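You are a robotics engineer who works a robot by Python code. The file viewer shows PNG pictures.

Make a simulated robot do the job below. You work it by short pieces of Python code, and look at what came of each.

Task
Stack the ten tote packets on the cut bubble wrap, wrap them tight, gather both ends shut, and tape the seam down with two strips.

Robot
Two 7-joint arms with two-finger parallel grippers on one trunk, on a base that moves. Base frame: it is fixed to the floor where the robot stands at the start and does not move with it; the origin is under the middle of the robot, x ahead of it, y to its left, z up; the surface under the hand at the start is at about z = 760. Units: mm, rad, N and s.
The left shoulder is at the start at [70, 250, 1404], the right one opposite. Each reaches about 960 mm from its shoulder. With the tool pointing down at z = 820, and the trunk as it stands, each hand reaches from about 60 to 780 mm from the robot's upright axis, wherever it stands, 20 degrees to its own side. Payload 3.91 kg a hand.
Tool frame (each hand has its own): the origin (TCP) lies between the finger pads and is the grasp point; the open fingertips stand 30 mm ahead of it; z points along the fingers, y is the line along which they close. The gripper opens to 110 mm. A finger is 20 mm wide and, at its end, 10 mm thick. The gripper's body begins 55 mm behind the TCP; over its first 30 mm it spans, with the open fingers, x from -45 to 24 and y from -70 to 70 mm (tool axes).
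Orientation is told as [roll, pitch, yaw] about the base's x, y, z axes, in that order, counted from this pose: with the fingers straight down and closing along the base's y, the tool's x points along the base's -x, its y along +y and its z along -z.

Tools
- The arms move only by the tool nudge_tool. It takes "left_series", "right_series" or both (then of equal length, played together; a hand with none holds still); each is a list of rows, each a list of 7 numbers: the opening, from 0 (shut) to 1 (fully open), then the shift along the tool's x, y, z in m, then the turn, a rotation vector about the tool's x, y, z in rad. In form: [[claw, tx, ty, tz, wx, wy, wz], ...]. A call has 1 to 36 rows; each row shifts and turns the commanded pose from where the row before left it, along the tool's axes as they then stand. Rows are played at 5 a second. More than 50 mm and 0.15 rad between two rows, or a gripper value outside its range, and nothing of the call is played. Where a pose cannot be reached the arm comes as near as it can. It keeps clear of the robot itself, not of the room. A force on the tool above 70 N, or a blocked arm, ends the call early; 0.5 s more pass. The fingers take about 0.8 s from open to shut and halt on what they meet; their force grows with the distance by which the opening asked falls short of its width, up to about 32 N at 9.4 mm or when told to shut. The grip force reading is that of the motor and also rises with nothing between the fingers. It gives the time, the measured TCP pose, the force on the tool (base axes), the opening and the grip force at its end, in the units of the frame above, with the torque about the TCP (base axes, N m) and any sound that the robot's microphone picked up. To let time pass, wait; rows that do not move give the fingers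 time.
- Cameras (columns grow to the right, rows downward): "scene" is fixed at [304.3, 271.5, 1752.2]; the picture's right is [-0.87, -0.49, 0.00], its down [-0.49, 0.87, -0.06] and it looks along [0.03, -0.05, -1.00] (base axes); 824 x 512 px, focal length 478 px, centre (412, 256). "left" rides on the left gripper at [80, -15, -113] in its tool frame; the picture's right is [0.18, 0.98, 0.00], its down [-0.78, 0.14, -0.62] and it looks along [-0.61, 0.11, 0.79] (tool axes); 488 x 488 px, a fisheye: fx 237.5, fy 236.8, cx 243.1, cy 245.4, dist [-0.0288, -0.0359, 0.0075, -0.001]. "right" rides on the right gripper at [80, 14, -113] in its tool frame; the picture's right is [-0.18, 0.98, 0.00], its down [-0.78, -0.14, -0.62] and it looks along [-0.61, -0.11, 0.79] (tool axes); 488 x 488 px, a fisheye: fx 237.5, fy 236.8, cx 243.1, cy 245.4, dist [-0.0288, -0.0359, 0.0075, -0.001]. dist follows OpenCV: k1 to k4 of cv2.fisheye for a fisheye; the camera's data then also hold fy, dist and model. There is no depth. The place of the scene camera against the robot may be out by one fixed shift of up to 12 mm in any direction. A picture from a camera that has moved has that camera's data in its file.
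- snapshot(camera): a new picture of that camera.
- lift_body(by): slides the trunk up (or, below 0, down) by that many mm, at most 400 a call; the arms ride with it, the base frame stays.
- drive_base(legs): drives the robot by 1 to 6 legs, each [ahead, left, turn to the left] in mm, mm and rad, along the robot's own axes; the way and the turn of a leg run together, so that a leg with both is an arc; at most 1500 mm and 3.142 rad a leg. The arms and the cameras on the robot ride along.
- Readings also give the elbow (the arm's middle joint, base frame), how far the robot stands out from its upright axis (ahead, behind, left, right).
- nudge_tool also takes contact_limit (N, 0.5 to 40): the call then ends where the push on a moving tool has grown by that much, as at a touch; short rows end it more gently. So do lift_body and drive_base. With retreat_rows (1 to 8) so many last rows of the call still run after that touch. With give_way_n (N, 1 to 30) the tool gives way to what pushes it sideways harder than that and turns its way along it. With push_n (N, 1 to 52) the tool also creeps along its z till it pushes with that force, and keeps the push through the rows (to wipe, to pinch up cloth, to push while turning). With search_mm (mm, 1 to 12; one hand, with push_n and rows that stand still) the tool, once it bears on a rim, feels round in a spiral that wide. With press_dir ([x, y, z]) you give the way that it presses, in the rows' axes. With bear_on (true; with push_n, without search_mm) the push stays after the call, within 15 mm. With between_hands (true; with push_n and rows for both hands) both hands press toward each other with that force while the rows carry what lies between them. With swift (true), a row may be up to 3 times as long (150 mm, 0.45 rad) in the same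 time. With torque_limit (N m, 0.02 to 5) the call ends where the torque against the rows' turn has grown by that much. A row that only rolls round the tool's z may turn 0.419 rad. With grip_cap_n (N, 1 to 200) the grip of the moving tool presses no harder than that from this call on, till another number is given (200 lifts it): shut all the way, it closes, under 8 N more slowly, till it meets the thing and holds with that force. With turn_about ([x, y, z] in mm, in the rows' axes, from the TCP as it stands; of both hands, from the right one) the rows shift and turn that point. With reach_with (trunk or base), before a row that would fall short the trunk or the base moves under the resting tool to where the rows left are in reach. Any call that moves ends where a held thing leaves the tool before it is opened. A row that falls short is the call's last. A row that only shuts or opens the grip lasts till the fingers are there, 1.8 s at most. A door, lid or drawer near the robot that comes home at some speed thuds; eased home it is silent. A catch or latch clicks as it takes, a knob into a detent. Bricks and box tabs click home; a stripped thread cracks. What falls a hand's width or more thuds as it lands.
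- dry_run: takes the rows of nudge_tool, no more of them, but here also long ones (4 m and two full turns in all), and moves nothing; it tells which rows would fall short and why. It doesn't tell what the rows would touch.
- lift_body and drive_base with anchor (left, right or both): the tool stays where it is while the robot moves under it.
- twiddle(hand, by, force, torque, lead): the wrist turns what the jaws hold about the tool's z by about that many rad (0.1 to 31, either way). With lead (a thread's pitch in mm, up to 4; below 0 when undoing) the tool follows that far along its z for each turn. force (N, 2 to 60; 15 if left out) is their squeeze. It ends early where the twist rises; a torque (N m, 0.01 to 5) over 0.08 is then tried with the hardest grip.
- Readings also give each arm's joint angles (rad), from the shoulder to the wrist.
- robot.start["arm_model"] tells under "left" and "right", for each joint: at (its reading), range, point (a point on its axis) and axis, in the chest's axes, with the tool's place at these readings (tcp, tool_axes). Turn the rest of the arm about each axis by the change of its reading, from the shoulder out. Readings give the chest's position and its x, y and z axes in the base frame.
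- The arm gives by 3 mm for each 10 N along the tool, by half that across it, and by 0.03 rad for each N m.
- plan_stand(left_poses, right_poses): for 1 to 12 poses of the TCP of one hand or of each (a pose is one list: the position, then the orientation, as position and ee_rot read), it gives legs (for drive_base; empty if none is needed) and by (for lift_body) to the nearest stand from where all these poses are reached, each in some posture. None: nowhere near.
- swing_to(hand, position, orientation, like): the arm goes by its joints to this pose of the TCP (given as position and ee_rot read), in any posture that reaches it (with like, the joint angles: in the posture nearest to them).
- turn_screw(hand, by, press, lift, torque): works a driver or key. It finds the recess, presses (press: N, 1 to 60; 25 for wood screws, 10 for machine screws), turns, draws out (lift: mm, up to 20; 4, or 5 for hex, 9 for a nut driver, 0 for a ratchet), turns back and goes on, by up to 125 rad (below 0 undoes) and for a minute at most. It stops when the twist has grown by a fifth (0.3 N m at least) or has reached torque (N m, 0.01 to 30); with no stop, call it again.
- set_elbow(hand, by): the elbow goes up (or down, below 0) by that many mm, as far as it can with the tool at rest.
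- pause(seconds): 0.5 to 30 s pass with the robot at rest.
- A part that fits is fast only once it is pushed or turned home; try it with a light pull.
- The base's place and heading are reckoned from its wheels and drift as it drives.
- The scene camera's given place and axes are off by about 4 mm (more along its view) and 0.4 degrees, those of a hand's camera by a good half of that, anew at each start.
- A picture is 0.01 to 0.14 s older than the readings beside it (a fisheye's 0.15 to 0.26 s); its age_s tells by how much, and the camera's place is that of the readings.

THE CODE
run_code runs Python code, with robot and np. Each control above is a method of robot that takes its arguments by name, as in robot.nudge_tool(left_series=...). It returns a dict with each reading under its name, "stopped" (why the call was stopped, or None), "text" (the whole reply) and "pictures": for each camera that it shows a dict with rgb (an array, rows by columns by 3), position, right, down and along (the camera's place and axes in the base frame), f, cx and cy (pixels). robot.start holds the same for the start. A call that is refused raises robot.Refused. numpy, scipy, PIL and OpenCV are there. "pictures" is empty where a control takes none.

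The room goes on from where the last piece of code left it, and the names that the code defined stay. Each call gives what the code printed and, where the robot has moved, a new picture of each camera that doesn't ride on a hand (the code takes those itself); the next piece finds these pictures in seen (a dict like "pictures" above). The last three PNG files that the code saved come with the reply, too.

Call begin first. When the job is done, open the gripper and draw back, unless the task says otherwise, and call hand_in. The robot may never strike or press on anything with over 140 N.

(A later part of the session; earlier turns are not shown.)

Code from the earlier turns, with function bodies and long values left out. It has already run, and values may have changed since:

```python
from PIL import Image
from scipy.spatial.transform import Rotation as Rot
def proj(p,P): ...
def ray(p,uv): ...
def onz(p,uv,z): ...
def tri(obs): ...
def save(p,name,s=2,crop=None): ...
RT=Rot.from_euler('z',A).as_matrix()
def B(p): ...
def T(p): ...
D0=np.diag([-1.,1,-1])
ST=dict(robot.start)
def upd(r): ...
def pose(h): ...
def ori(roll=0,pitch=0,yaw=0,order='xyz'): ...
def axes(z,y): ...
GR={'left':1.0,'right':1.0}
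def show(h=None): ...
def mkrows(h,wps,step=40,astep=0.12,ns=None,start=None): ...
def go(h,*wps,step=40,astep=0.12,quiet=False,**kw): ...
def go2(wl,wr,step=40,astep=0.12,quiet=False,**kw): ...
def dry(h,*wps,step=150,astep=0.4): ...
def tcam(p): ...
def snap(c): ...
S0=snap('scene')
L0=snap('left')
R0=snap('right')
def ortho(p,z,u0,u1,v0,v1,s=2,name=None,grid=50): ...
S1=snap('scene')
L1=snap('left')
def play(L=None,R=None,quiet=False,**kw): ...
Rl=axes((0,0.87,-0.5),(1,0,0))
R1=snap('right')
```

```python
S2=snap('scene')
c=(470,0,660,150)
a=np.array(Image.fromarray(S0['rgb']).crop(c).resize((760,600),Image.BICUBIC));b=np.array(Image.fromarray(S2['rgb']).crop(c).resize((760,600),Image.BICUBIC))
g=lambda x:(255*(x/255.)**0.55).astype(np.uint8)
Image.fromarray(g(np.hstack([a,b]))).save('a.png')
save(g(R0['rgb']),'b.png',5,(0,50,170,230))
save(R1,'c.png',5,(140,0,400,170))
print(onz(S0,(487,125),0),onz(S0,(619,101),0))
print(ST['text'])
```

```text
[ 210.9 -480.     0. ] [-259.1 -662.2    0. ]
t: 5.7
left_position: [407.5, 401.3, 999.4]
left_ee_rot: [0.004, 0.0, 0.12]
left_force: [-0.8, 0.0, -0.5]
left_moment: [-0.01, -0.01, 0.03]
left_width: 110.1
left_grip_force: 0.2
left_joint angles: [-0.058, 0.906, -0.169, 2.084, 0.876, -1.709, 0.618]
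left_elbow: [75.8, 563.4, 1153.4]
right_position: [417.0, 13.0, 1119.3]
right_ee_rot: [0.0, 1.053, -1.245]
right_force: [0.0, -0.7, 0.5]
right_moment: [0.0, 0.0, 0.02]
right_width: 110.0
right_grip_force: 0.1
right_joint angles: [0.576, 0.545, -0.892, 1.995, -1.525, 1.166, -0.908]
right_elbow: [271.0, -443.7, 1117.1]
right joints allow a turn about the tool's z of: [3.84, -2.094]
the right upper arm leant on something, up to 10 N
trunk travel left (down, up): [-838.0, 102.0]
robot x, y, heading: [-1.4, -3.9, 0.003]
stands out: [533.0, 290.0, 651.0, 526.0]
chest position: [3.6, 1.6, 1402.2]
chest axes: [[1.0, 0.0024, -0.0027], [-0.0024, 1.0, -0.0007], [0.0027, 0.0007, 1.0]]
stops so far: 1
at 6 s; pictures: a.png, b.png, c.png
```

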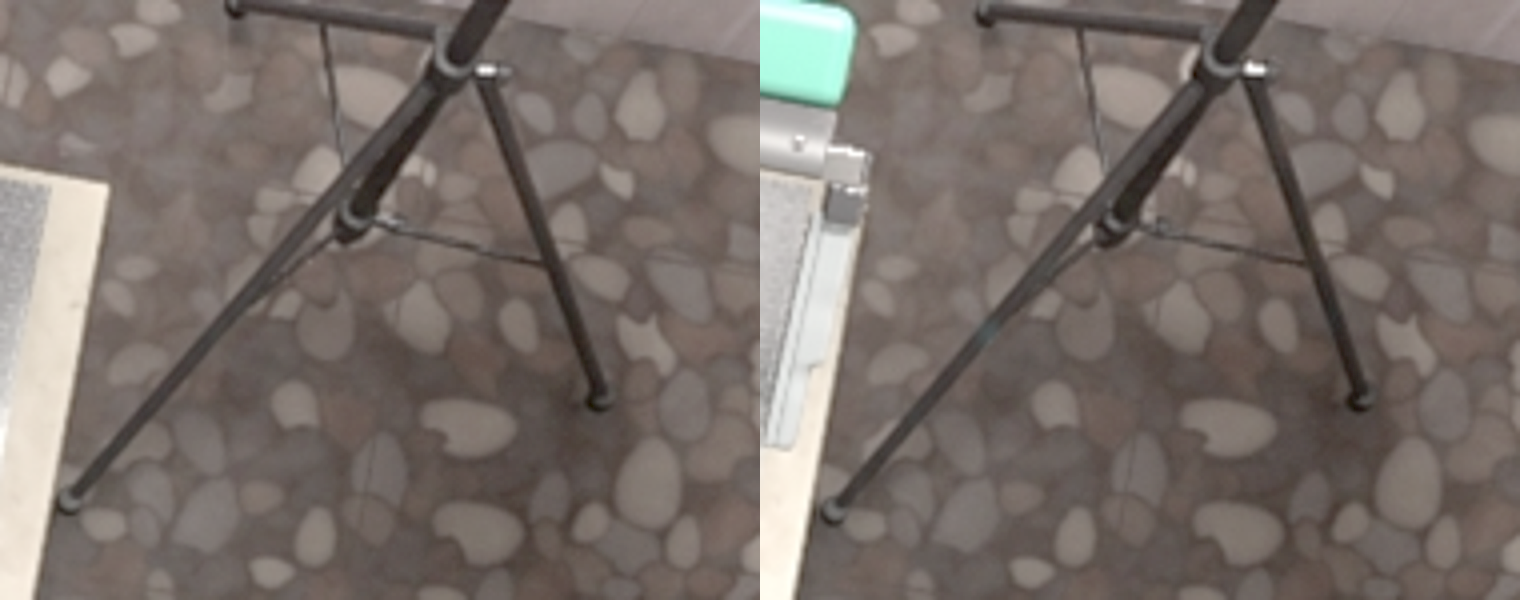

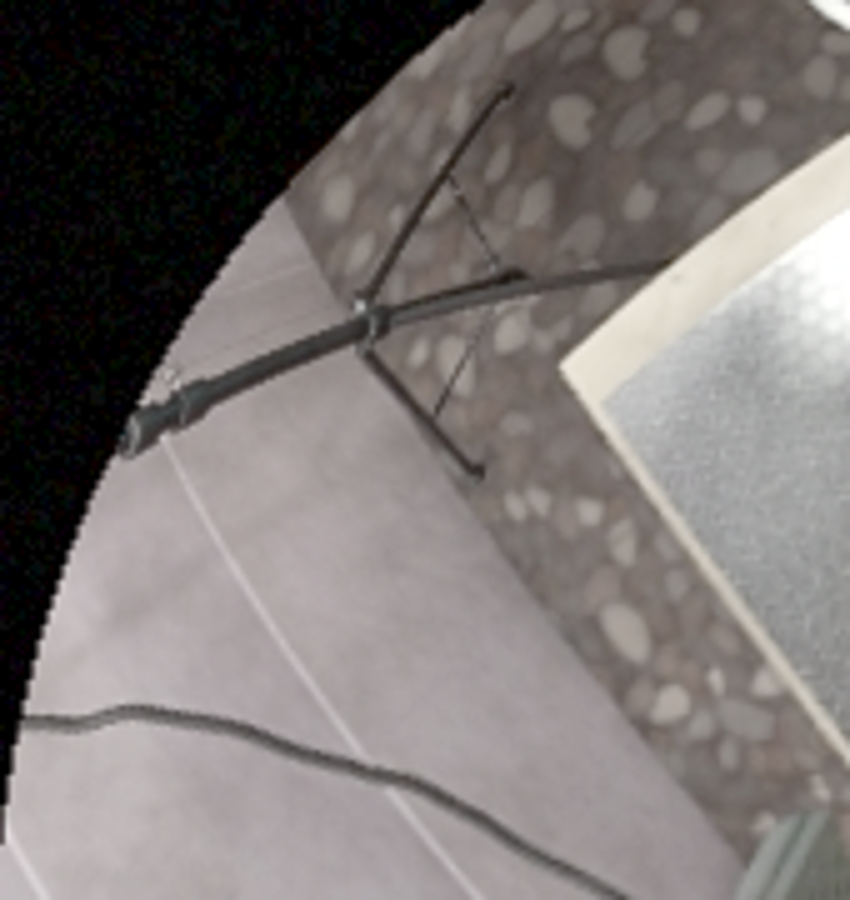

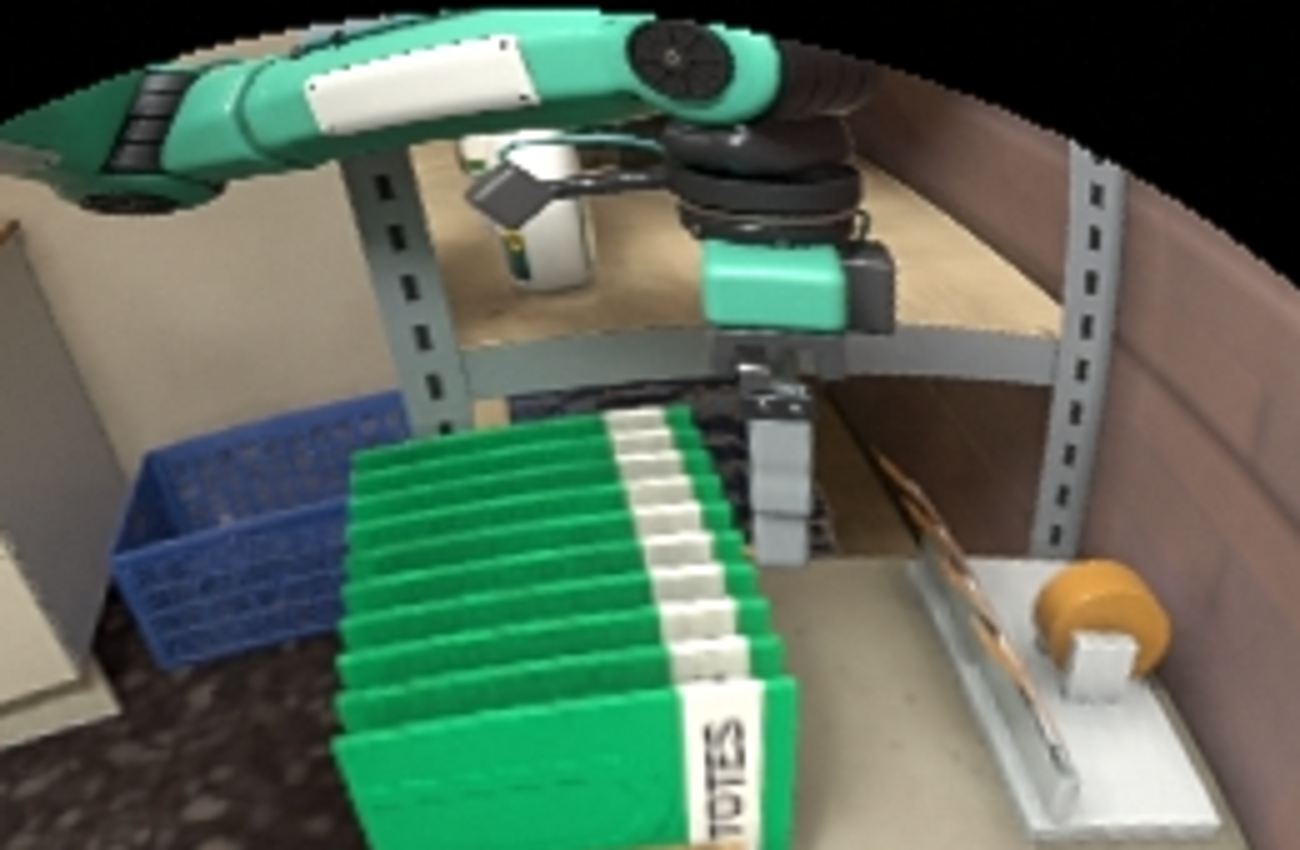

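```python
def onplane(p,uv,ax,val):
    d=ray(p,uv); t=(val-p['position'][ax])/d[ax]; return p['position']+t*d
X,res=tri([(S0,(152,436)),(R1,(352,67.5)),(L1,(795/2,665/2))]);print('far corner',X,res)
for uv in [(1075,145),(1125,170),(1035,550),(1075,550),(345,165),(408,150),(410,430),(470,420),(460,350),(470,395)]:
    print(uv,onplane(R1,(140+uv[0]/5,uv[1]/5),1,X[1]))
print('hub',tri([(S0,(470+455/4,65/4)),(R0,(375/5,50+322/5))]))
print('hub2',tri([(S0,(470+350/4,225/4)),(R0,(515/5,50+275/5))]))
r=robot.dry_run(right_series=[[1,0,0,-0.01,0,0,0]]);print(r)
AM=robot.start['arm_model']
def chest():
    return T(ST['chest position']), RT.T@np.array(ST['chest axes']).T
def fk(h,q,ch=None):
    m=AM[h]; R=np.eye(3); t=np.zeros(3); pts=[]; axs=[]
    for i in range(7):
        p=np.array(m['point'][i]);a=np.array(m['axis'][i])
        pts.append(R@p+t); axs.append(R@a)
        Ri=Rot.from_rotvec(a*(q[i]-m['at'][i])).as_matrix()
        t=t+R@(p-Ri@p); R=R@Ri
    tcp=R@np.array(m['tcp'])+t; Rt=R@np.array(m['tool_axes']).T
    c,C=ch if ch is not None else chest()
    return np.array(pts)@C.T+c, np.array(axs)@C.T, C@tcp+c, C@Rt
for h in('left','right'):
    o=fk(h,ST[h+'_joint angles']);print(o[0],o[2],pose(h)[0],T(ST[h+'_elbow']))
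```

```text
far corner [753.5 481.  956.5] [ 6.8 11.5  9.9]
(1075, 145) [ 770.9  481.  1114. ]
(1125, 170) [ 806.2  481.  1102.4]
(1035, 550) [767.1 481.  759.1]
(1075, 550) [800.  481.  760.4]
(345, 165) [ 361.6  481.  1102.2]
(408, 150) [ 394.9  481.  1103.8]
(410, 430) [355.8 481.  902.8]
(470, 420) [391.7 481.  901.8]
(460, 350) [395.4 481.  954.9]
(470, 395) [395.1 481.  920.6]
hub (array([   3.8, -764.2,  308.2]), array([0.1, 0.1]))
hub2 (array([  12.4, -746.2,   73.6]), array([3., 3.]))
{'stopped': None, 'text': 'every row is in reach', 'every row is in reach': '', 'pictures': {}}
[[ 121.1  143.1 1402.7]
 [ 145.   214.8 1402.7]
 [ 170.9  305.8 1328.9]
 [ 249.1  510.  1152.9]
 [ 341.2  433.  1156.5]
 [ 510.4  250.1 1191. ]
 [ 510.7  250.3 1136. ]] [ 511.4  251.  1001. ] [514.2 250.4 999.4] [ 251.5  509.8 1153.4]
[[  10.6 -187.7 1402.4]
 [ -13.3 -259.4 1402.4]
 [  20.  -336.1 1316.3]
 [ 116.2 -507.1 1115.5]
 [ 214.4 -441.8 1137.9]
 [ 396.3 -285.  1213.1]
 [ 396.3 -237.2 1185.9]] [ 396.4 -119.9 1119.2] [ 399.4 -120.7 1119.3] [ 115.3 -507.  1117.1]
at 6 s; pictures: scene
```

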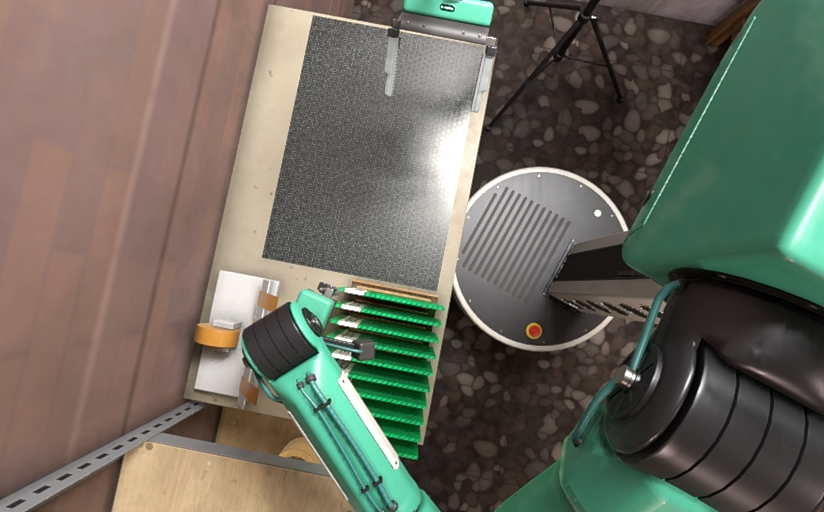

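```python
from scipy.optimize import least_squares
LIM=np.array(AM['left']['range'])
def rodr(a,t):
    K=np.array([[0,-a[2],a[1]],[a[2],0,-a[0]],[-a[1],a[0],0]]);return np.eye(3)+np.sin(t)*K+(1-np.cos(t))*K@K
_M={h:dict(p=np.array(AM[h]['point']),a=np.array(AM[h]['axis'])/np.linalg.norm(AM[h]['axis'],axis=1)[:,None],at=np.array(AM[h]['at']),tcp=np.array(AM[h]['tcp']),ta=Rot.from_matrix(np.array(AM[h]['tool_axes']).T).as_matrix()) for h in AM}
def fk(h,q,ch=None):
    m=_M[h]; R=np.eye(3); t=np.zeros(3); pts=[]; axs=[]
    for i in range(7):
        p=m['p'][i];a=m['a'][i]
        pts.append(R@p+t); axs.append(R@a)
        Ri=rodr(a,q[i]-m['at'][i])
        t=t+R@(p-Ri@p); R=R@Ri
    tcp=R@m['tcp']+t; Rt=R@m['ta']
    c,C=ch if ch is not None else chest()
    return np.array(pts)@C.T+c, np.array(axs)@C.T, C@tcp+c, C@Rt
OBS={'post1':([350,478,0],[400,525,2000]),'post2':([762,478,0],[810,525,2000]),'board':([350,478,915],[810,1300,960]),'board2':([350,478,1290],[810,1300,1340]),
     'wall':([812,-1500,0],[900,1500,2500]),'table':([290,-378,700],[792,474,760])}
def boxd(P,b):
    lo,hi=np.array(b[0],float),np.array(b[1],float)
    d=np.maximum(lo-P,P-hi); return np.linalg.norm(np.maximum(d,0),axis=-1)+np.minimum(d.max(-1),0)
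def spheres(h,q,ch=None,f=None):
    P,Ax,tcp,R=f if f is not None else fk(h,q,ch)
    S=[];r=[]
    for t in np.linspace(0,1,7): S.append(P[1]*(1-t)+P[3]*t); r.append(78-8*t)
    for t in np.linspace(0,1,10)[1:]: S.append(P[3]*(1-t)+P[5]*t); r.append(62 if t<0.15 else 54)
    S.append(P[6]);r.append(48)
    for l,rr in [((0,0,-110),46),((-10,40,-80),36),((-10,-40,-80),36),((88,-15 if h=='left' else 14,-122),24)]:
        S.append(tcp+R@np.array(l));r.append(rr)
    return np.array(S),np.array(r)
def clear(h,q,ch=None,f=None):
    S,r=spheres(h,q,ch,f)
    return {k:float((boxd(S,b)-r).min()) for k,b in OBS.items()}
def Q(h): return np.array(ST[h+'_joint angles'])
def rr(d): return {k:round(v) for k,v in d.items()}
print(rr(clear('left',Q('left'))),rr(clear('left',[0.08,0.82,-0.25,2.03,0.84,-1.79,0.69])),rr(clear('left',AM['left']['at'])))
def ik(h,p,R,q0=None,ch=None,margin=50,wq=3,qref=None,elb=None):
    q0=Q(h) if q0 is None else np.array(q0,float); qref=q0 if qref is None else np.array(qref)
    ch=ch if ch is not None else chest()
    def res(q):
        f=fk(h,q,ch); e=[(f[2]-p)*3,Rot.from_matrix(f[3].T@R).as_rotvec()*1500,(q-qref)*wq]
        S,r=spheres(h,q,ch,f)
        e.append(np.array([max(0,margin-(boxd(S[:17],b)-r[:17]).min()) for b in OBS.values()])*0.5)
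        e.append(np.maximum(0,0.25-np.minimum(q-LIM[:,0],LIM[:,1]-q))*80)
        if elb is not None: e.append((f[0][3]-elb)*0.05)
        return np.concatenate(e)
    s=least_squares(res,np.clip(q0,LIM[:,0]+0.03,LIM[:,1]-0.03),bounds=(LIM[:,0]+0.02,LIM[:,1]-0.02),max_nfev=80)
    f=fk(h,s.x,ch)
    return s.x,np.linalg.norm(f[2]-p),np.linalg.norm(Rot.from_matrix(f[3].T@R).as_rotvec())
def eul(R): return Rot.from_matrix(RT@R@D0).as_euler('xyz').tolist()
def notes(r):
    extra=[l for l in r['text'].split('\n') if not l.startswith(('t:','left_','right_','trunk travel','robot x','stands out','chest ','left joints allow','right joints allow','stops so far'))]
    if r['stopped'] or extra: print('NOTE:',extra if extra else r['stopped'])
    return r
def pathclear(h,q0,q1,n=15,ch=None):
    out={}
    for t in np.linspace(0,1,n):
        for k,v in clear(h,q0*(1-t)+q1*t,ch).items(): out[k]=min(out.get(k,1e9),v)
    return rr(out)
notes(upd(robot.pause(seconds=0.5)))
print(np.round(Q('left'),2).tolist())
for q5 in [0.9,1.4,1.9,2.3,2.6]:
  for q6 in [-1.7,-1.2]:
    q=Q('left').copy();q[4]=q5;q[5]=q6
    f=fk('left',q);print(q5,q6,f[2],np.round(f[3][:,2],2).tolist(),np.round(f[3][:,0],2).tolist())
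```

```text
{'post1': -4, 'post2': 265, 'board': 148, 'board2': 82, 'wall': 247, 'table': 285} {'post1': -7, 'post2': 273, 'board': 114, 'board2': 85, 'wall': 225, 'table': 287} {'post1': 7, 'post2': 240, 'board': 143, 'board2': 93, 'wall': 250, 'table': 273}
[-0.06, 0.91, -0.17, 2.08, 0.88, -1.71, 0.62]
0.9 -1.7 [ 509.1  246.6 1001. ] [-0.01, -0.02, -1.0] [-0.98, 0.21, 0.0]
0.9 -1.2 [ 571.   180.  1025.1] [0.32, -0.37, -0.87] [-0.91, 0.13, -0.39]
1.4 -1.7 [ 440.8  188.1 1025.4] [-0.37, -0.33, -0.87] [-0.91, 0.32, 0.26]
1.4 -1.2 [ 506.8  125.  1048. ] [-0.02, -0.66, -0.75] [-0.99, 0.11, -0.07]
1.9 -1.7 [ 385.5  149.  1089.5] [-0.66, -0.53, -0.53] [-0.75, 0.5, 0.43]
1.9 -1.2 [ 454.8   88.3 1108.2] [-0.29, -0.85, -0.44] [-0.95, 0.21, 0.23]
2.3 -1.7 [ 359.9  138.5 1159.1] [-0.79, -0.59, -0.17] [-0.59, 0.66, 0.47]
2.3 -1.2 [ 430.7   78.4 1173.6] [-0.42, -0.9, -0.09] [-0.84, 0.35, 0.42]
2.6 -1.7 [ 354.5  144.  1214.9] [-0.82, -0.56, 0.13] [-0.46, 0.77, 0.44]
2.6 -1.2 [ 425.6   83.6 1226. ] [-0.45, -0.88, 0.18] [-0.72, 0.47, 0.51]
at 6 s; pictures: scene
```

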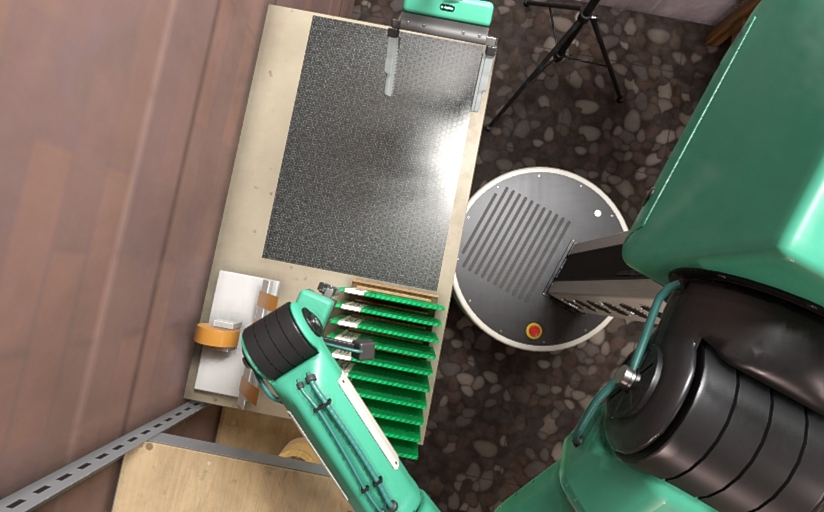

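```python
notes(upd(robot.set_elbow(hand='left',by=-50)));show('left');print(rr(clear('left',Q('left'))))
q=Q('left').copy()
zt=np.array([-0.4,-0.9,0.12]);Rt=axes(zt,np.cross(zt,[0,0,1.]))
qq,e1,e2=ik('left',np.array([400,40,1230.]),Rt,margin=70)
print(np.round(qq,2).tolist(),e1,e2,fk('left',qq)[0][3],pathclear('left',q,qq),Rt[:,0])
```

```text
left p [513.8 250.8 999.2] z [0.0, 0.0, -1.0] y [0.21, 0.98, 0.0] F [-0.9  0.4  0.7] w 110.1 gf 0.1 elb [ 222.7  467.2 1098.4] q [-0.09, 0.72, -0.02, 2.09, 0.74, -1.86, 0.47]
{'post1': 33, 'post2': 265, 'board': 119, 'board2': 128, 'wall': 247, 'table': 277}
[-0.08, 0.45, 0.05, 2.21, 2.13, -1.37, 2.06] 0.005687609825517791 6.382287480215212e-06 [ 192.8  385.1 1042.9] {'post1': 33, 'post2': 265, 'board': 115, 'board2': 128, 'wall': 247, 'table': 229} [0.  0.1 1. ]
at 7 s; pictures: scene
```

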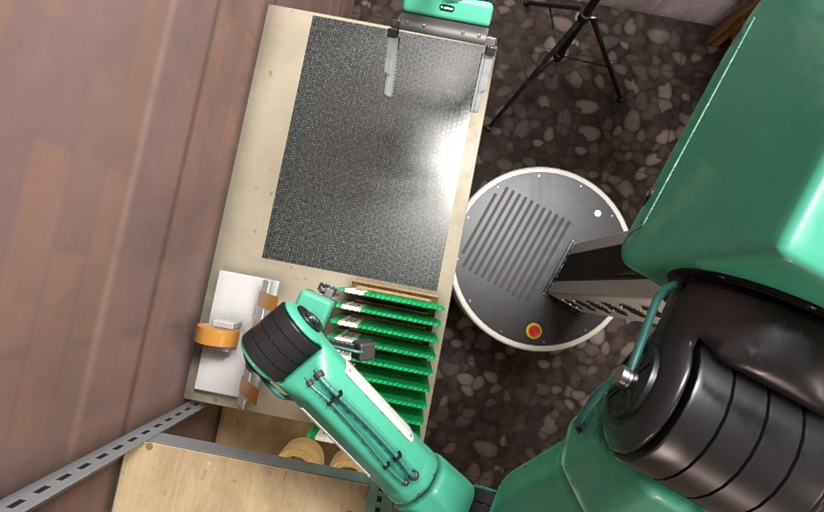

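```python
OBS['rack']=([315,170,700],[515,470,912])
def swing(h,p,R,q):
    r=notes(upd(robot.swing_to(hand=h,position=B(p).tolist(),orientation=eul(R),like=[float(x) for x in q])));show(h);print(rr(clear(h,Q(h))));return r
print(pathclear('left',Q('left'),qq))
swing('left',[400,40,1230.],Rt,qq)
L2=snap('left');save(L2,'a.png')
```

```text
{'post1': 33, 'post2': 265, 'board': 115, 'board2': 128, 'wall': 247, 'table': 229, 'rack': 109}
NOTE: ['the left forearm leant on something, up to 46 N', 'hardest press of base, trunk or arm so far: 41 N']
left p [ 397.2   37.2 1229.7] z [-0.4, -0.91, 0.12] y [-0.91, 0.41, 0.0] F [-0.9 -0.1  0.3] w 110.1 gf 0.0 elb [ 269.1  518.4 1174. ] q [0.01, 0.97, -0.33, 2.2, 2.54, -0.96, 1.64]
{'post1': -3, 'post2': 339, 'board': 161, 'board2': 61, 'wall': 288, 'table': 347, 'rack': 201}
at 10 s; hardest press of base, trunk or arm so far: 41 N; pictures: scene, a.png
```

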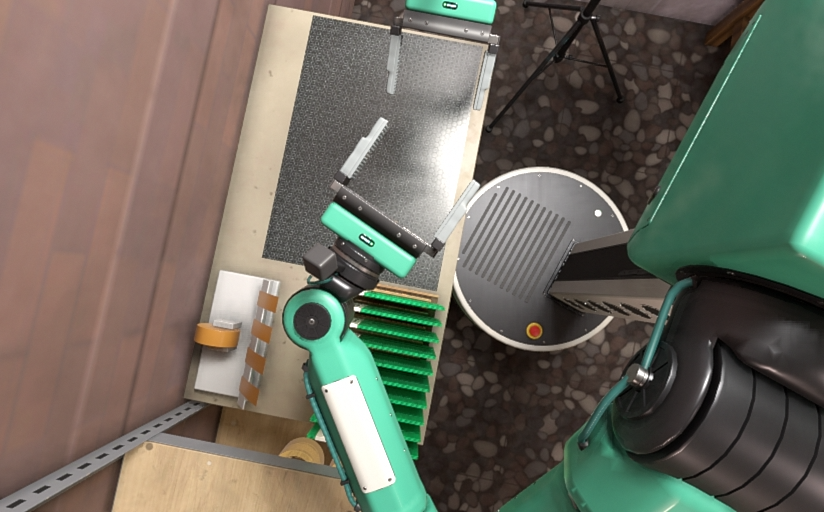

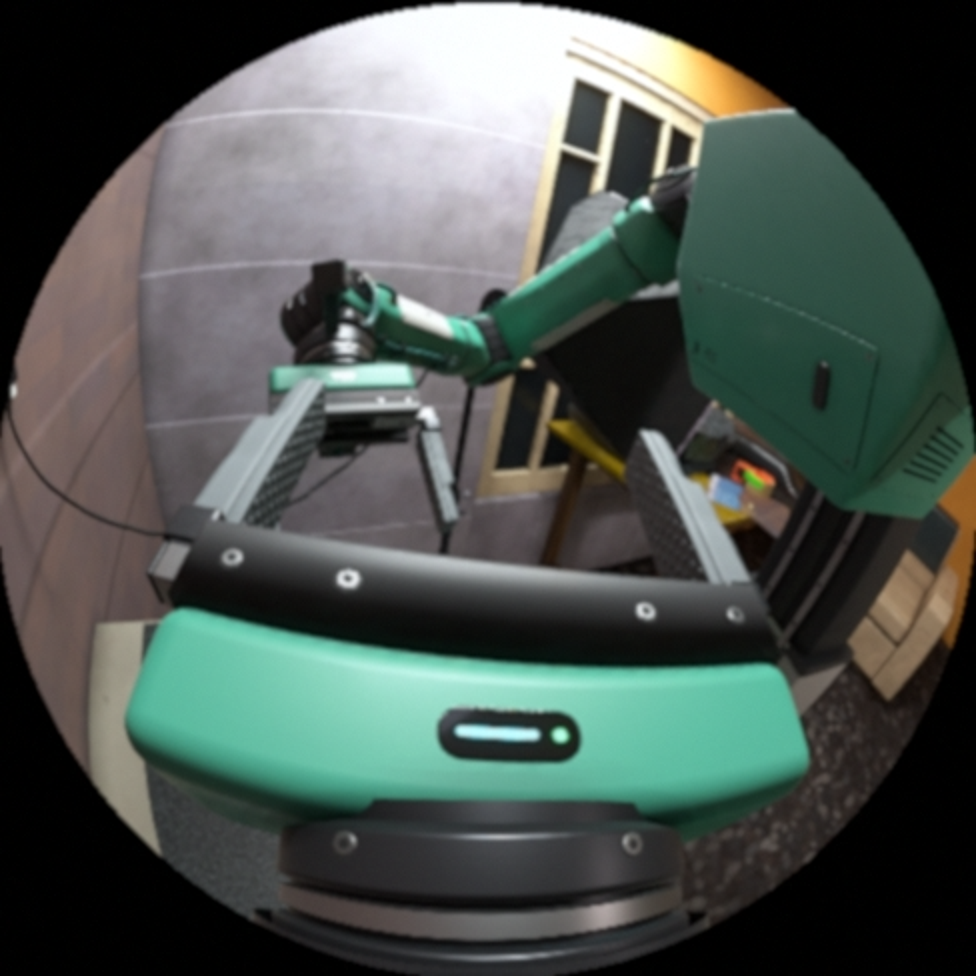

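```python
notes(upd(robot.set_elbow(hand='left',by=-120)));show();print(rr(clear('left',Q('left'))))
print(ST['robot x, y, heading'],ST['chest position'])
L3=snap('left');save(L3,'a.png',5,(190,70,390,270))
```

```text
NOTE: ['the left forearm leant on something, up to 29 N', 'hardest press of base, trunk or arm so far: 41 N']
left p [ 401.1   39.5 1228.5] z [-0.4, -0.91, 0.12] y [-0.91, 0.41, 0.0] F [ 0.2 -0.4  0.6] w 110.1 gf 0.2 elb [ 197.2  404.5 1051.2] q [-0.09, 0.51, 0.03, 2.21, 2.16, -1.32, 2.03]
right p [ 400.5 -120.2 1118.8] z [-0.0, 0.87, -0.5] y [1.0, 0.0, 0.0] F [-0.4 -0.5 -0.5] w 110.0 gf 0.1 elb [ 116.1 -505.7 1117.7] q [0.58, 0.55, -0.89, 1.99, -1.52, 1.17, -0.91]
{'post1': 95, 'post2': 339, 'board': 126, 'board2': 179, 'wall': 284, 'table': 238, 'rack': 115}
[-1.5, -3.9, 0.003] [3.7, -0.5, 1401.6]
at 11 s; hardest press of base, trunk or arm so far: 41 N; pictures: scene, a.png
```

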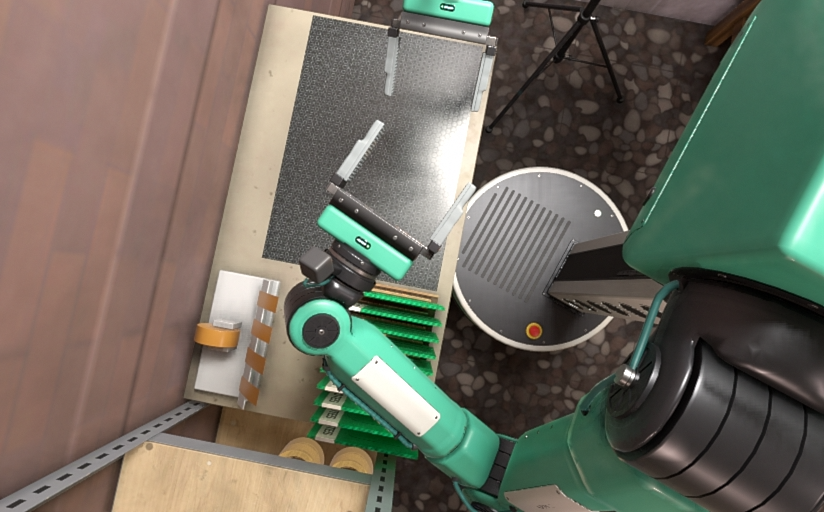

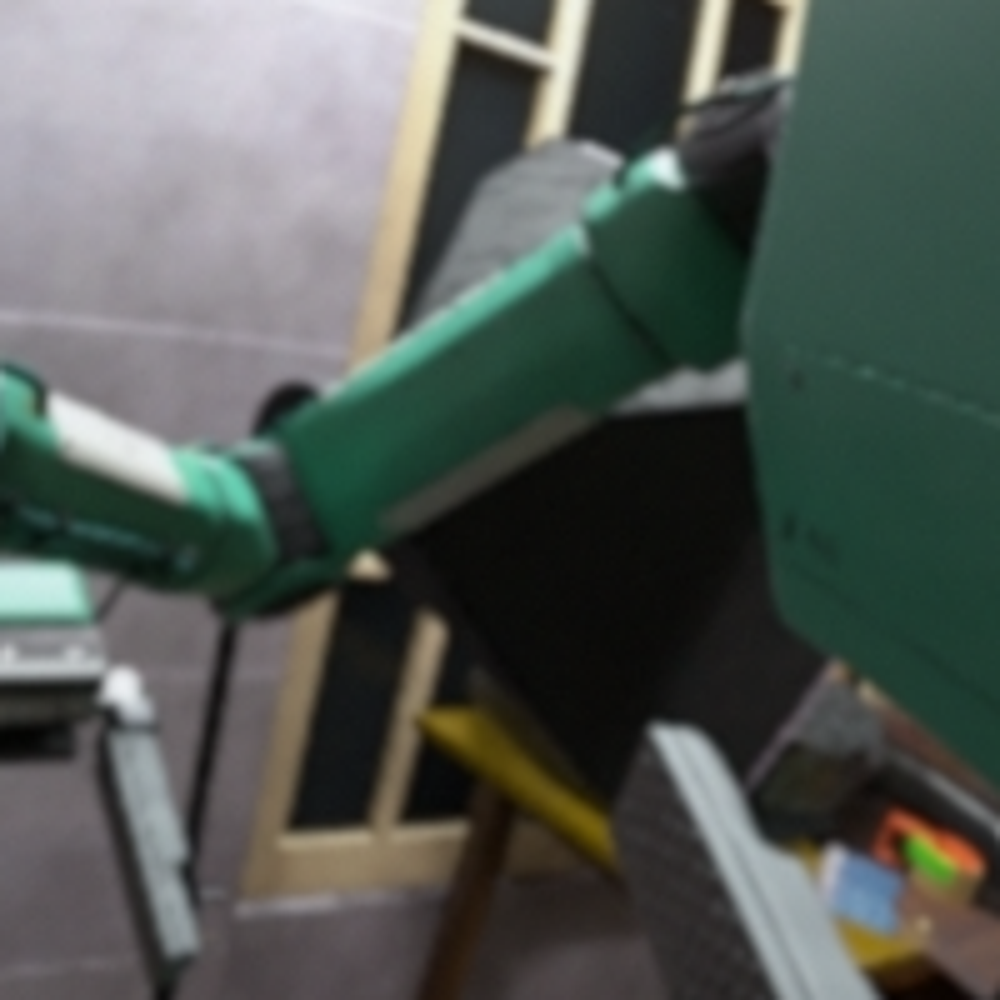

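```python
def swivel(h,q=None,ch=None):
    P=fk(h,Q(h) if q is None else q,ch)[0]; s,e,w=P[1],P[3],P[5]
    n=(w-s)/np.linalg.norm(w-s); d=np.array([0,0,-1.]);d-=n*(d@n);d/=np.linalg.norm(d)
    o=np.cross(n,d)*(1 if h=='left' else -1)
    return round(float(np.degrees(np.arctan2((e-s)@o,(e-s)@d))),1)
print('start',swivel('left',AM['left']['at']),swivel('right',AM['right']['at']),'swing',swivel('left',[0.01,0.97,-0.33,2.2,2.54,-0.96,1.64]),'m1',swivel('left',[0.08,0.82,-0.25,2.03,0.84,-1.79,0.69]),'m2',swivel('left',[-0.06,0.91,-0.17,2.09,0.88,-1.71,0.62]),swivel('right',[1.13,0.4,-1.33,1.83,-1.95,1.72,-1.98]))
print('now',swivel('left'),swivel('right'))
notes(upd(robot.set_elbow(hand='right',by=-60)));show('right');print(swivel('right'))
L4=snap('left');save(L4,'a.png',5,(190,70,390,270))
p,R=pose('left')
for i in range(2):
    p=p+np.array([-15,0,5]);go('left',(p,R),quiet=True);print(swivel('left'),rr(clear('left',Q('left'))),ST['t'])
```

```text
start 59.7 67.3 swing 65.9 m1 55.7 m2 62.3 69.9
now 34.6 50.1
NOTE: ['the right forearm leant on something, up to 16 N', 'hardest press of base, trunk or arm so far: 41 N']
right p [ 400.6 -121.1 1118.6] z [-0.0, 0.87, -0.5] y [1.0, 0.0, 0.0] F [-0.3  0.  -0.4] w 110.0 gf 0.1 elb [  95.1 -425.6 1053.9] q [0.37, 0.34, -0.6, 1.99, -1.69, 1.46, -0.92]
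30.8
NOTE: ['hardest press of base, trunk or arm so far: 41 N']
35.1 {'post1': 99, 'post2': 349, 'board': 132, 'board2': 177, 'wall': 300, 'table': 243, 'rack': 123} 13.3
NOTE: ['hardest press of base, trunk or arm so far: 41 N']
35.3 {'post1': 102, 'post2': 359, 'board': 137, 'board2': 176, 'wall': 312, 'table': 246, 'rack': 128} 13.9
at 14 s; hardest press of base, trunk or arm so far: 41 N; pictures: scene, a.png
```

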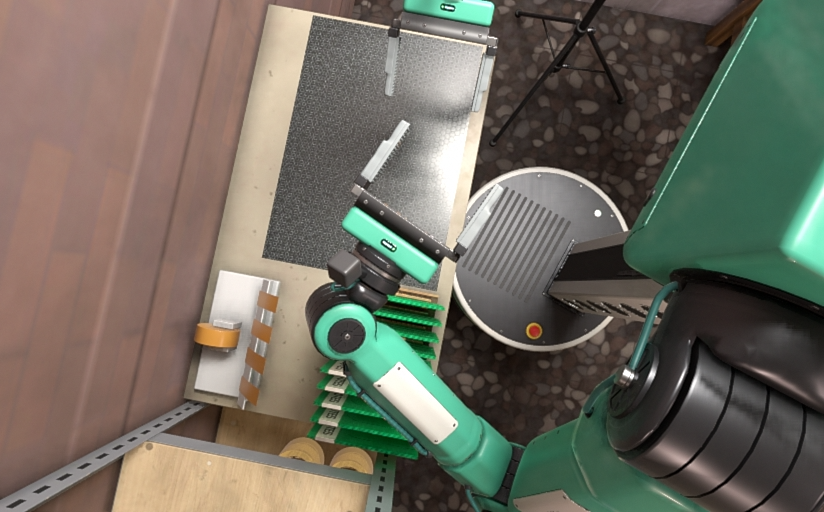

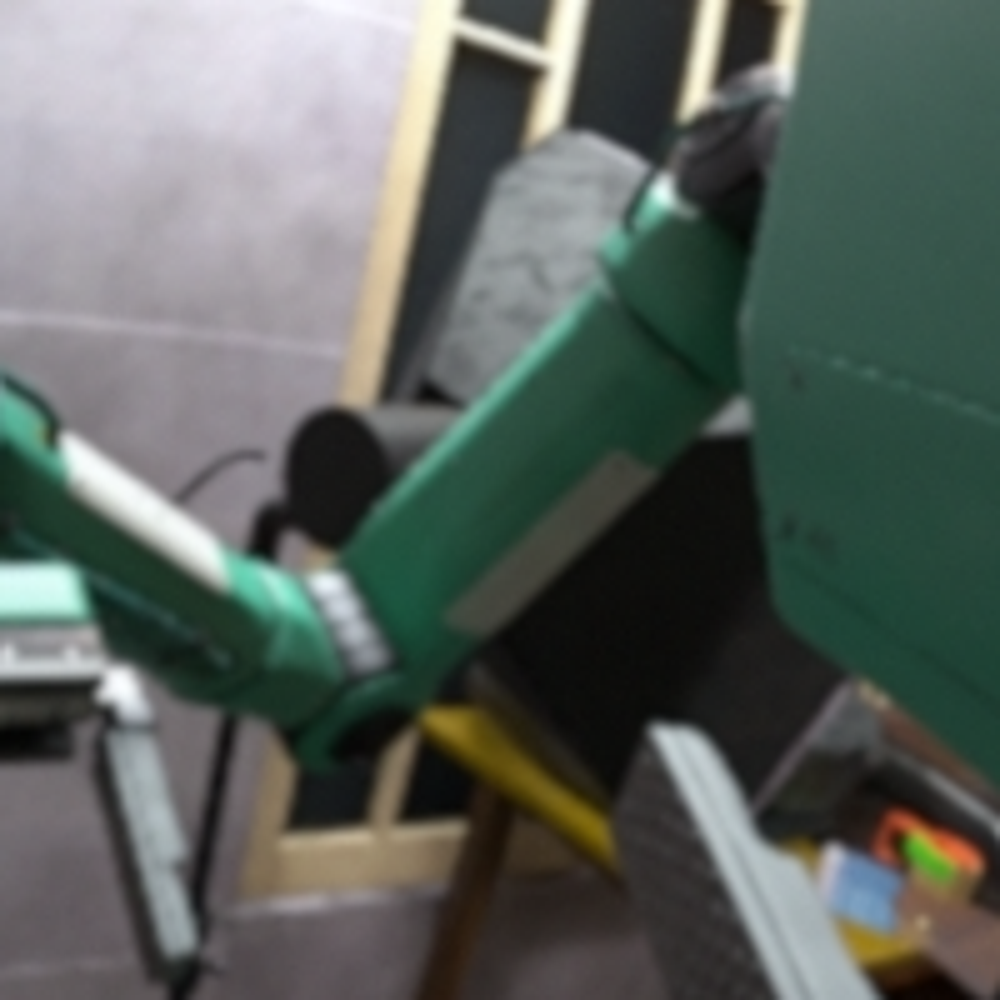

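```python
S3=snap('scene');L5=snap('left')
c=(470,0,660,170)
a=np.array(Image.fromarray(S0['rgb']).crop(c).resize((760,680),Image.BICUBIC));b=np.array(Image.fromarray(S3['rgb']).crop(c).resize((760,680),Image.BICUBIC))
Image.fromarray(g(np.hstack([a,b]))).save('a.png')
save(g(L5['rgb']),'b.png',2)
for a_,b_ in [((487,125),(494,143)),((619.5,100),(621,101)),((528.5,2),(517,13))]:
    print(onz(S0,a_,10),onz(S3,b_,10),onz(S3,b_,10)-onz(S0,a_,10))
print(L4['position'],L5['position'])
```

```text
[ 211.8 -476.4   10. ] [ 174.3 -414.3   10. ] [-37.5  62.1   0. ]
[-256.7 -661.6   10. ] [-262.8 -658.9   10. ] [-6.1  2.7  0. ]
[ 141.2 -971.5   10. ] [ 176.5 -921.1   10. ] [35.3 50.4  0. ]
[ 465.4  146.2 1293.9] [ 435.8  144.3 1304.6]
at 14 s; hardest press of base, trunk or arm so far: 41 N; pictures: a.png, b.png
```

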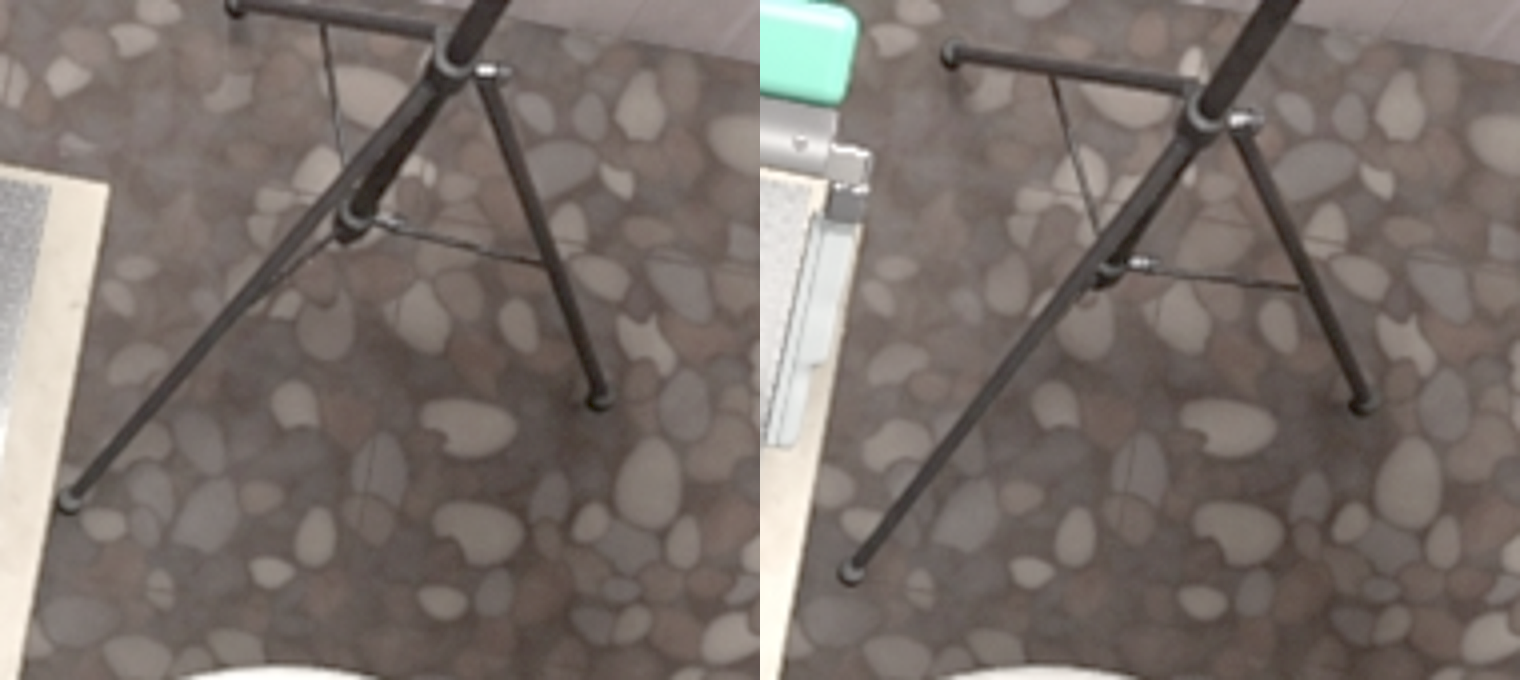

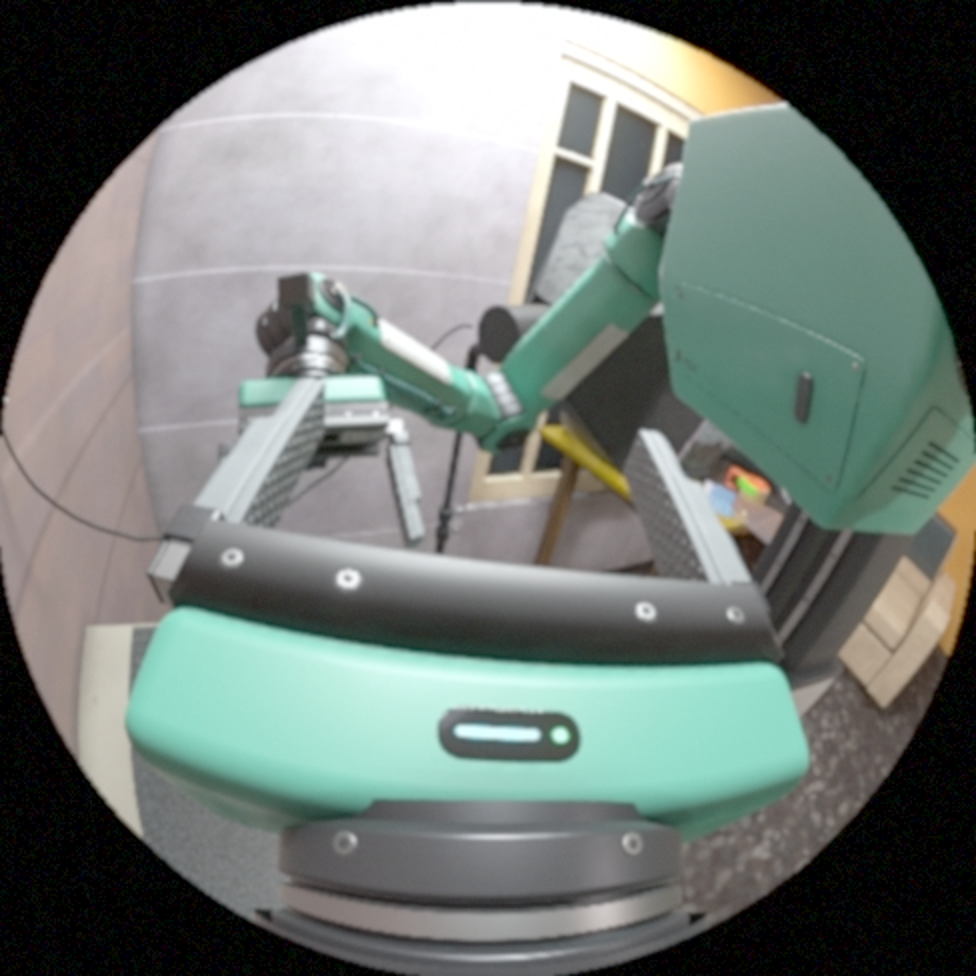

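```python
def notes(r):
    extra=[l for l in r['text'].split('\n') if not l.startswith(('t:','left_','right_','trunk travel','robot x','stands out','chest ','left joints allow','right joints allow','stops so far','hardest press'))]
    if r['stopped'] or extra: print('NOTE:',extra if extra else r['stopped'])
    r['extra']=extra
    return r
def play(L=None,R=None,**kw):
    n=len(L) if L else len(R); r=None
    for i in range(0,n,36):
        a={}
        if L: a['left_series']=L[i:i+36]
        if R: a['right_series']=R[i:i+36]
        r=notes(upd(robot.nudge_tool(**a,**kw)))
        if L: GR['left']=a['left_series'][-1][0]
        if R: GR['right']=a['right_series'][-1][0]
        if r['stopped']: break
    return r
def jac(h,q,ch=None):
    P,Ax,tcp,R=fk(h,q,ch); return np.vstack([np.cross(Ax,tcp-P).T/1000,Ax.T]),tcp,R
def predict(h,wps,q=None,ch=None,step=10):
    q=Q(h).copy() if q is None else np.array(q,float); out=[q.copy()]; ch=ch if ch is not None else chest()
    _,p,R=jac(h,q,ch)
    for w in wps:
        p1=p if w[0] is None else np.array(w[0],float);R1=R if (len(w)<2 or w[1] is None) else w[1]
        rv=Rot.from_matrix(R.T@R1).as_rotvec(); n=max(1,int(np.linalg.norm(p1-p)/step),int(np.linalg.norm(rv)/0.04))
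        for k in range(1,n+1):
            pk=p+(p1-p)*k/n;Rk=R@Rot.from_rotvec(rv*k/n).as_matrix()
            for it in range(2):
                J,t,Rt=jac(h,q,ch);e=np.r_[(pk-t)/1000,Rot.from_matrix(Rk@Rt.T).as_rotvec()]
                q=q+J.T@np.linalg.solve(J@J.T+1e-5*np.eye(6),e)
            out.append(q.copy())
        p=p1;R=R1
    return np.array(out)
notes(upd(robot.pause(seconds=0.5)))
p,R=pose('right')
for i in range(4):
    p=p+np.array([15+10*min(i,2),4,-5]);qp=predict('right',[(p,R)])[-1];r=go('right',(p,R),quiet=True)
    print(swivel('right',qp),swivel('right'),T(ST['right_elbow']))
    if r['extra']: break
L6=snap('left');save(g(L6['rgb']),'a.png',5,(190,70,390,270))
```

```text
30.3 29.7 [ 104.  -417.3 1052.3]
28.9 29.3 [ 121.8 -407.7 1059.7]
28.6 29.1 [ 151.4 -402.1 1067.2]
28.4 27.8 [ 172.8 -384.9 1072.5]
at 19 s; hardest press of base, trunk or arm so far: 41 N; pictures: scene, a.png
```

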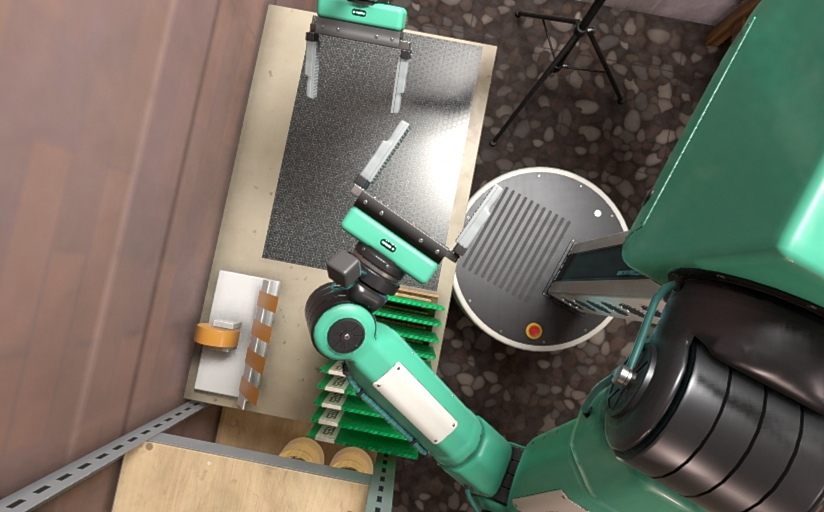

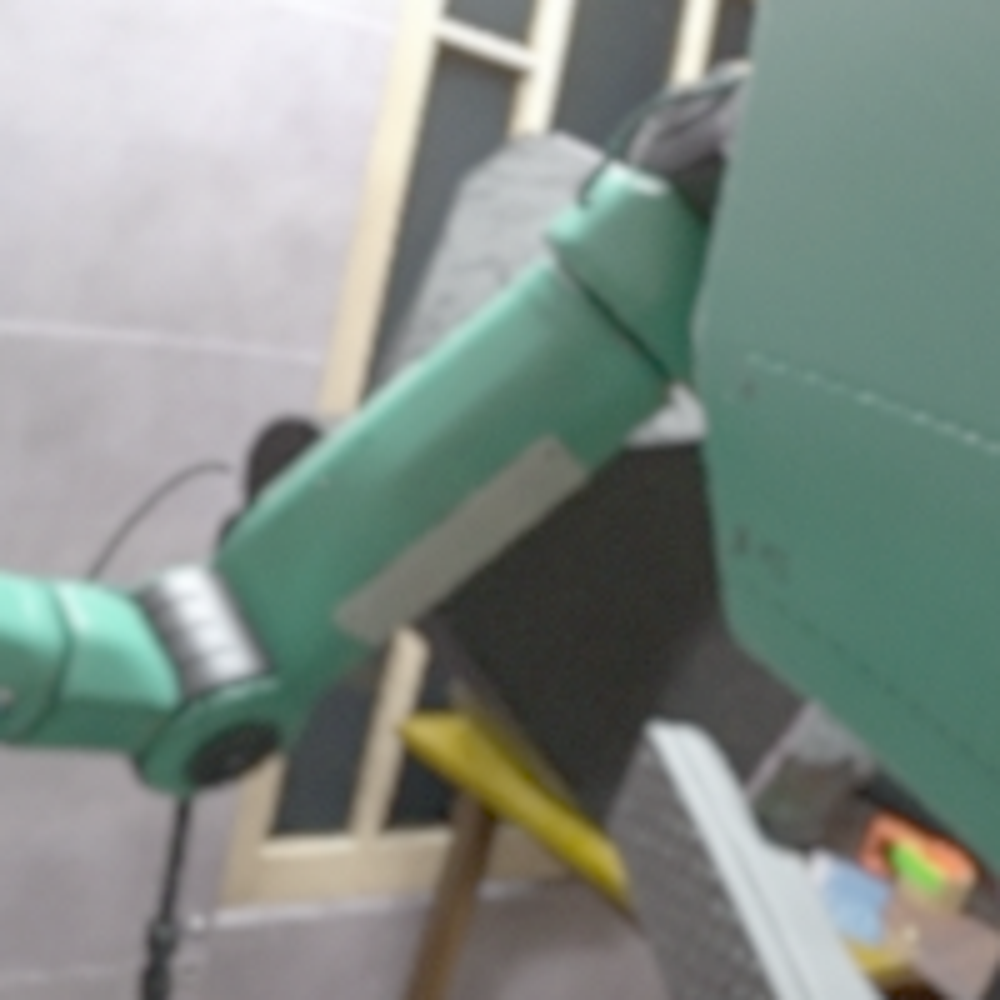

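```python
OBS['soft']=([-700,-1200,780],[50,-410,1550]);OBS['pole']=([-20,-900,0],[130,-620,1300])
print(tri([(S0,(337.8,288.8)),(R1,(299,135.6)),(L1,(420/2,299/2)),(L0,(264/2,406/2))]))
print(tri([(S0,(444,307.5)),(R1,(206.6,147.4))]))
print(onplane(R1,(220,183),1,186),onplane(R1,(299,172.5),1,186),onplane(R1,(299,135.6),1,186),onplane(R1,(206.6,147.4),1,186))
print('bin',onz(R1,(65,315),0),onz(R1,(65,315),400))
def chz(dz,du=0,dv=0,yaw=0):
    c,C=chest();return c+np.array([du,dv,dz]),Rot.from_euler('z',yaw,degrees=True).as_matrix()@C
def summ(h,qs,ch=None):
    out={}
    for q in qs[::2]:
        for k,v in clear(h,q,ch).items(): out[k]=min(out.get(k,1e9),v)
    lim=np.minimum(qs-LIM[:,0],LIM[:,1]-qs).min(0)
    return {k:round(v) for k,v in out.items() if v<150},np.round(lim,2).tolist()
for dz in [0,-80]:
  ch=chz(dz)
  for al in [0,20]:
    a=np.radians(al);Rp=axes((np.cos(a),0,-np.sin(a)),(0,-1,0))
    for v in [190,455]:
        q,e1,e2=ik('left',np.array([320,v,835.]),Rp,ch=ch,margin=30,q0=[-0.4,0.3,0,1.6,0,0,0],wq=2)
        print(dz,al,v,np.round(q,2).tolist(),round(e1,1),fk('left',q,ch)[0][3],swivel('left',q,ch))
    for sg in(-1,1):
        Rq=Rot.from_euler('y',20,degrees=True).as_matrix()@Rot.from_euler('x',90*sg,degrees=True).as_matrix()@Rp
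        q,e1,e2=ik('left',np.array([415,-105,830.]),Rq,ch=ch,margin=30,q0=[0,0.3,0,1.4,0,0,0],wq=2)
        print(dz,al,'place',sg,np.round(q,2).tolist(),round(e1,1),fk('left',q,ch)[0][3],swivel('left',q,ch))
```

```text
(array([506.9, 188.6, 907.9]), array([4.7, 4.1, 1. , 0.6]))
(array([315.8, 188. , 914.5]), array([2.8, 2.8]))
[317.4 186.  789.2] [513.9 186.  784.2] [510.5 186.  909.8] [319.3 186.  916.6]
bin [-1203.2   -36.6     0. ] [-683.   -82.4  400. ]
0 0 190 [-0.62, 0.42, -0.59, 1.58, -1.98, -1.2, -0.79] 0.0 [   2.4  423.  1093.4] -62.1
0 0 455 [-0.85, 0.67, -0.26, 1.39, -2.05, -1.21, -0.23] 0.0 [   7.9  516.2 1179.6] 149.1
0 0 place -1 [-0.2, -0.03, -0.74, 1.43, -1.48, -1.03, 0.1] 0.0 [  75.4  208.5 1009.6] -16.6
0 0 place 1 [-0.29, -0.15, -0.56, 1.43, 1.49, 0.87, 0.1] 0.0 [  31.5  176.4 1021.7] -30.1
0 20 190 [-0.76, 0.38, -0.43, 1.82, -1.65, -0.84, -1.1] 0.0 [ -40.9  426.3 1119.6] -45.9
0 20 455 [-0.98, 0.32, 0.28, 1.63, -2.62, -0.46, 0.06] 0.1 [-102.6  433.5 1177.8] 112.8
0 20 place -1 [-0.42, -0.24, -0.29, 1.54, 1.08, 0.25, -2.79] 0.3 [ -21.4  165.2 1042.8] -42.9
0 20 place 1 [-0.09, -0.16, -0.76, 1.25, 1.69, 1.42, 0.12] 0.0 [ 101.8  148.9 1011.2] -16.2
-80 0 190 [-0.78, 0.42, -0.46, 1.87, -1.99, -1.07, -0.92] 0.0 [ -40.9  439.2 1049.6] -67.6
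-80 0 455 [-1.02, 0.28, 0.32, 1.67, -2.63, -0.79, 0.07] 0.2 [-118.5  425.2 1108. ] 113.2
-80 0 place -1 [-0.3, -0.09, -0.67, 1.69, -1.45, -0.99, -0.15] 0.0 [ 32.9 201.5 939.6] -23.8
-80 0 place 1 [-0.35, -0.15, -0.6, 1.69, 1.63, 0.9, -0.16] 0.0 [  9.8 183.2 948.1] -30.2
-80 20 190 [-0.87, 0.43, -0.39, 2.08, -1.52, -0.84, -1.3] 0.0 [ -59.8  449.1 1072.3] -45.9
-80 20 455 [-1.12, 0.28, 0.41, 1.88, -2.64, -0.32, 0.11] 0.4 [-138.2  431.  1141.3] 109.8
-80 20 place -1 [-0.39, -0.03, -0.54, 1.79, -1.3, -0.51, -0.27] 0.0 [  6.8 236.1 948.6] -24.5
-80 20 place 1 [-0.15, -0.15, -0.76, 1.51, 1.68, 1.44, -0.1] 0.0 [ 78.4 157.1 933.2] -18.3
at 19 s; hardest press of base, trunk or arm so far: 41 N; pictures: none, as the robot has not moved
```

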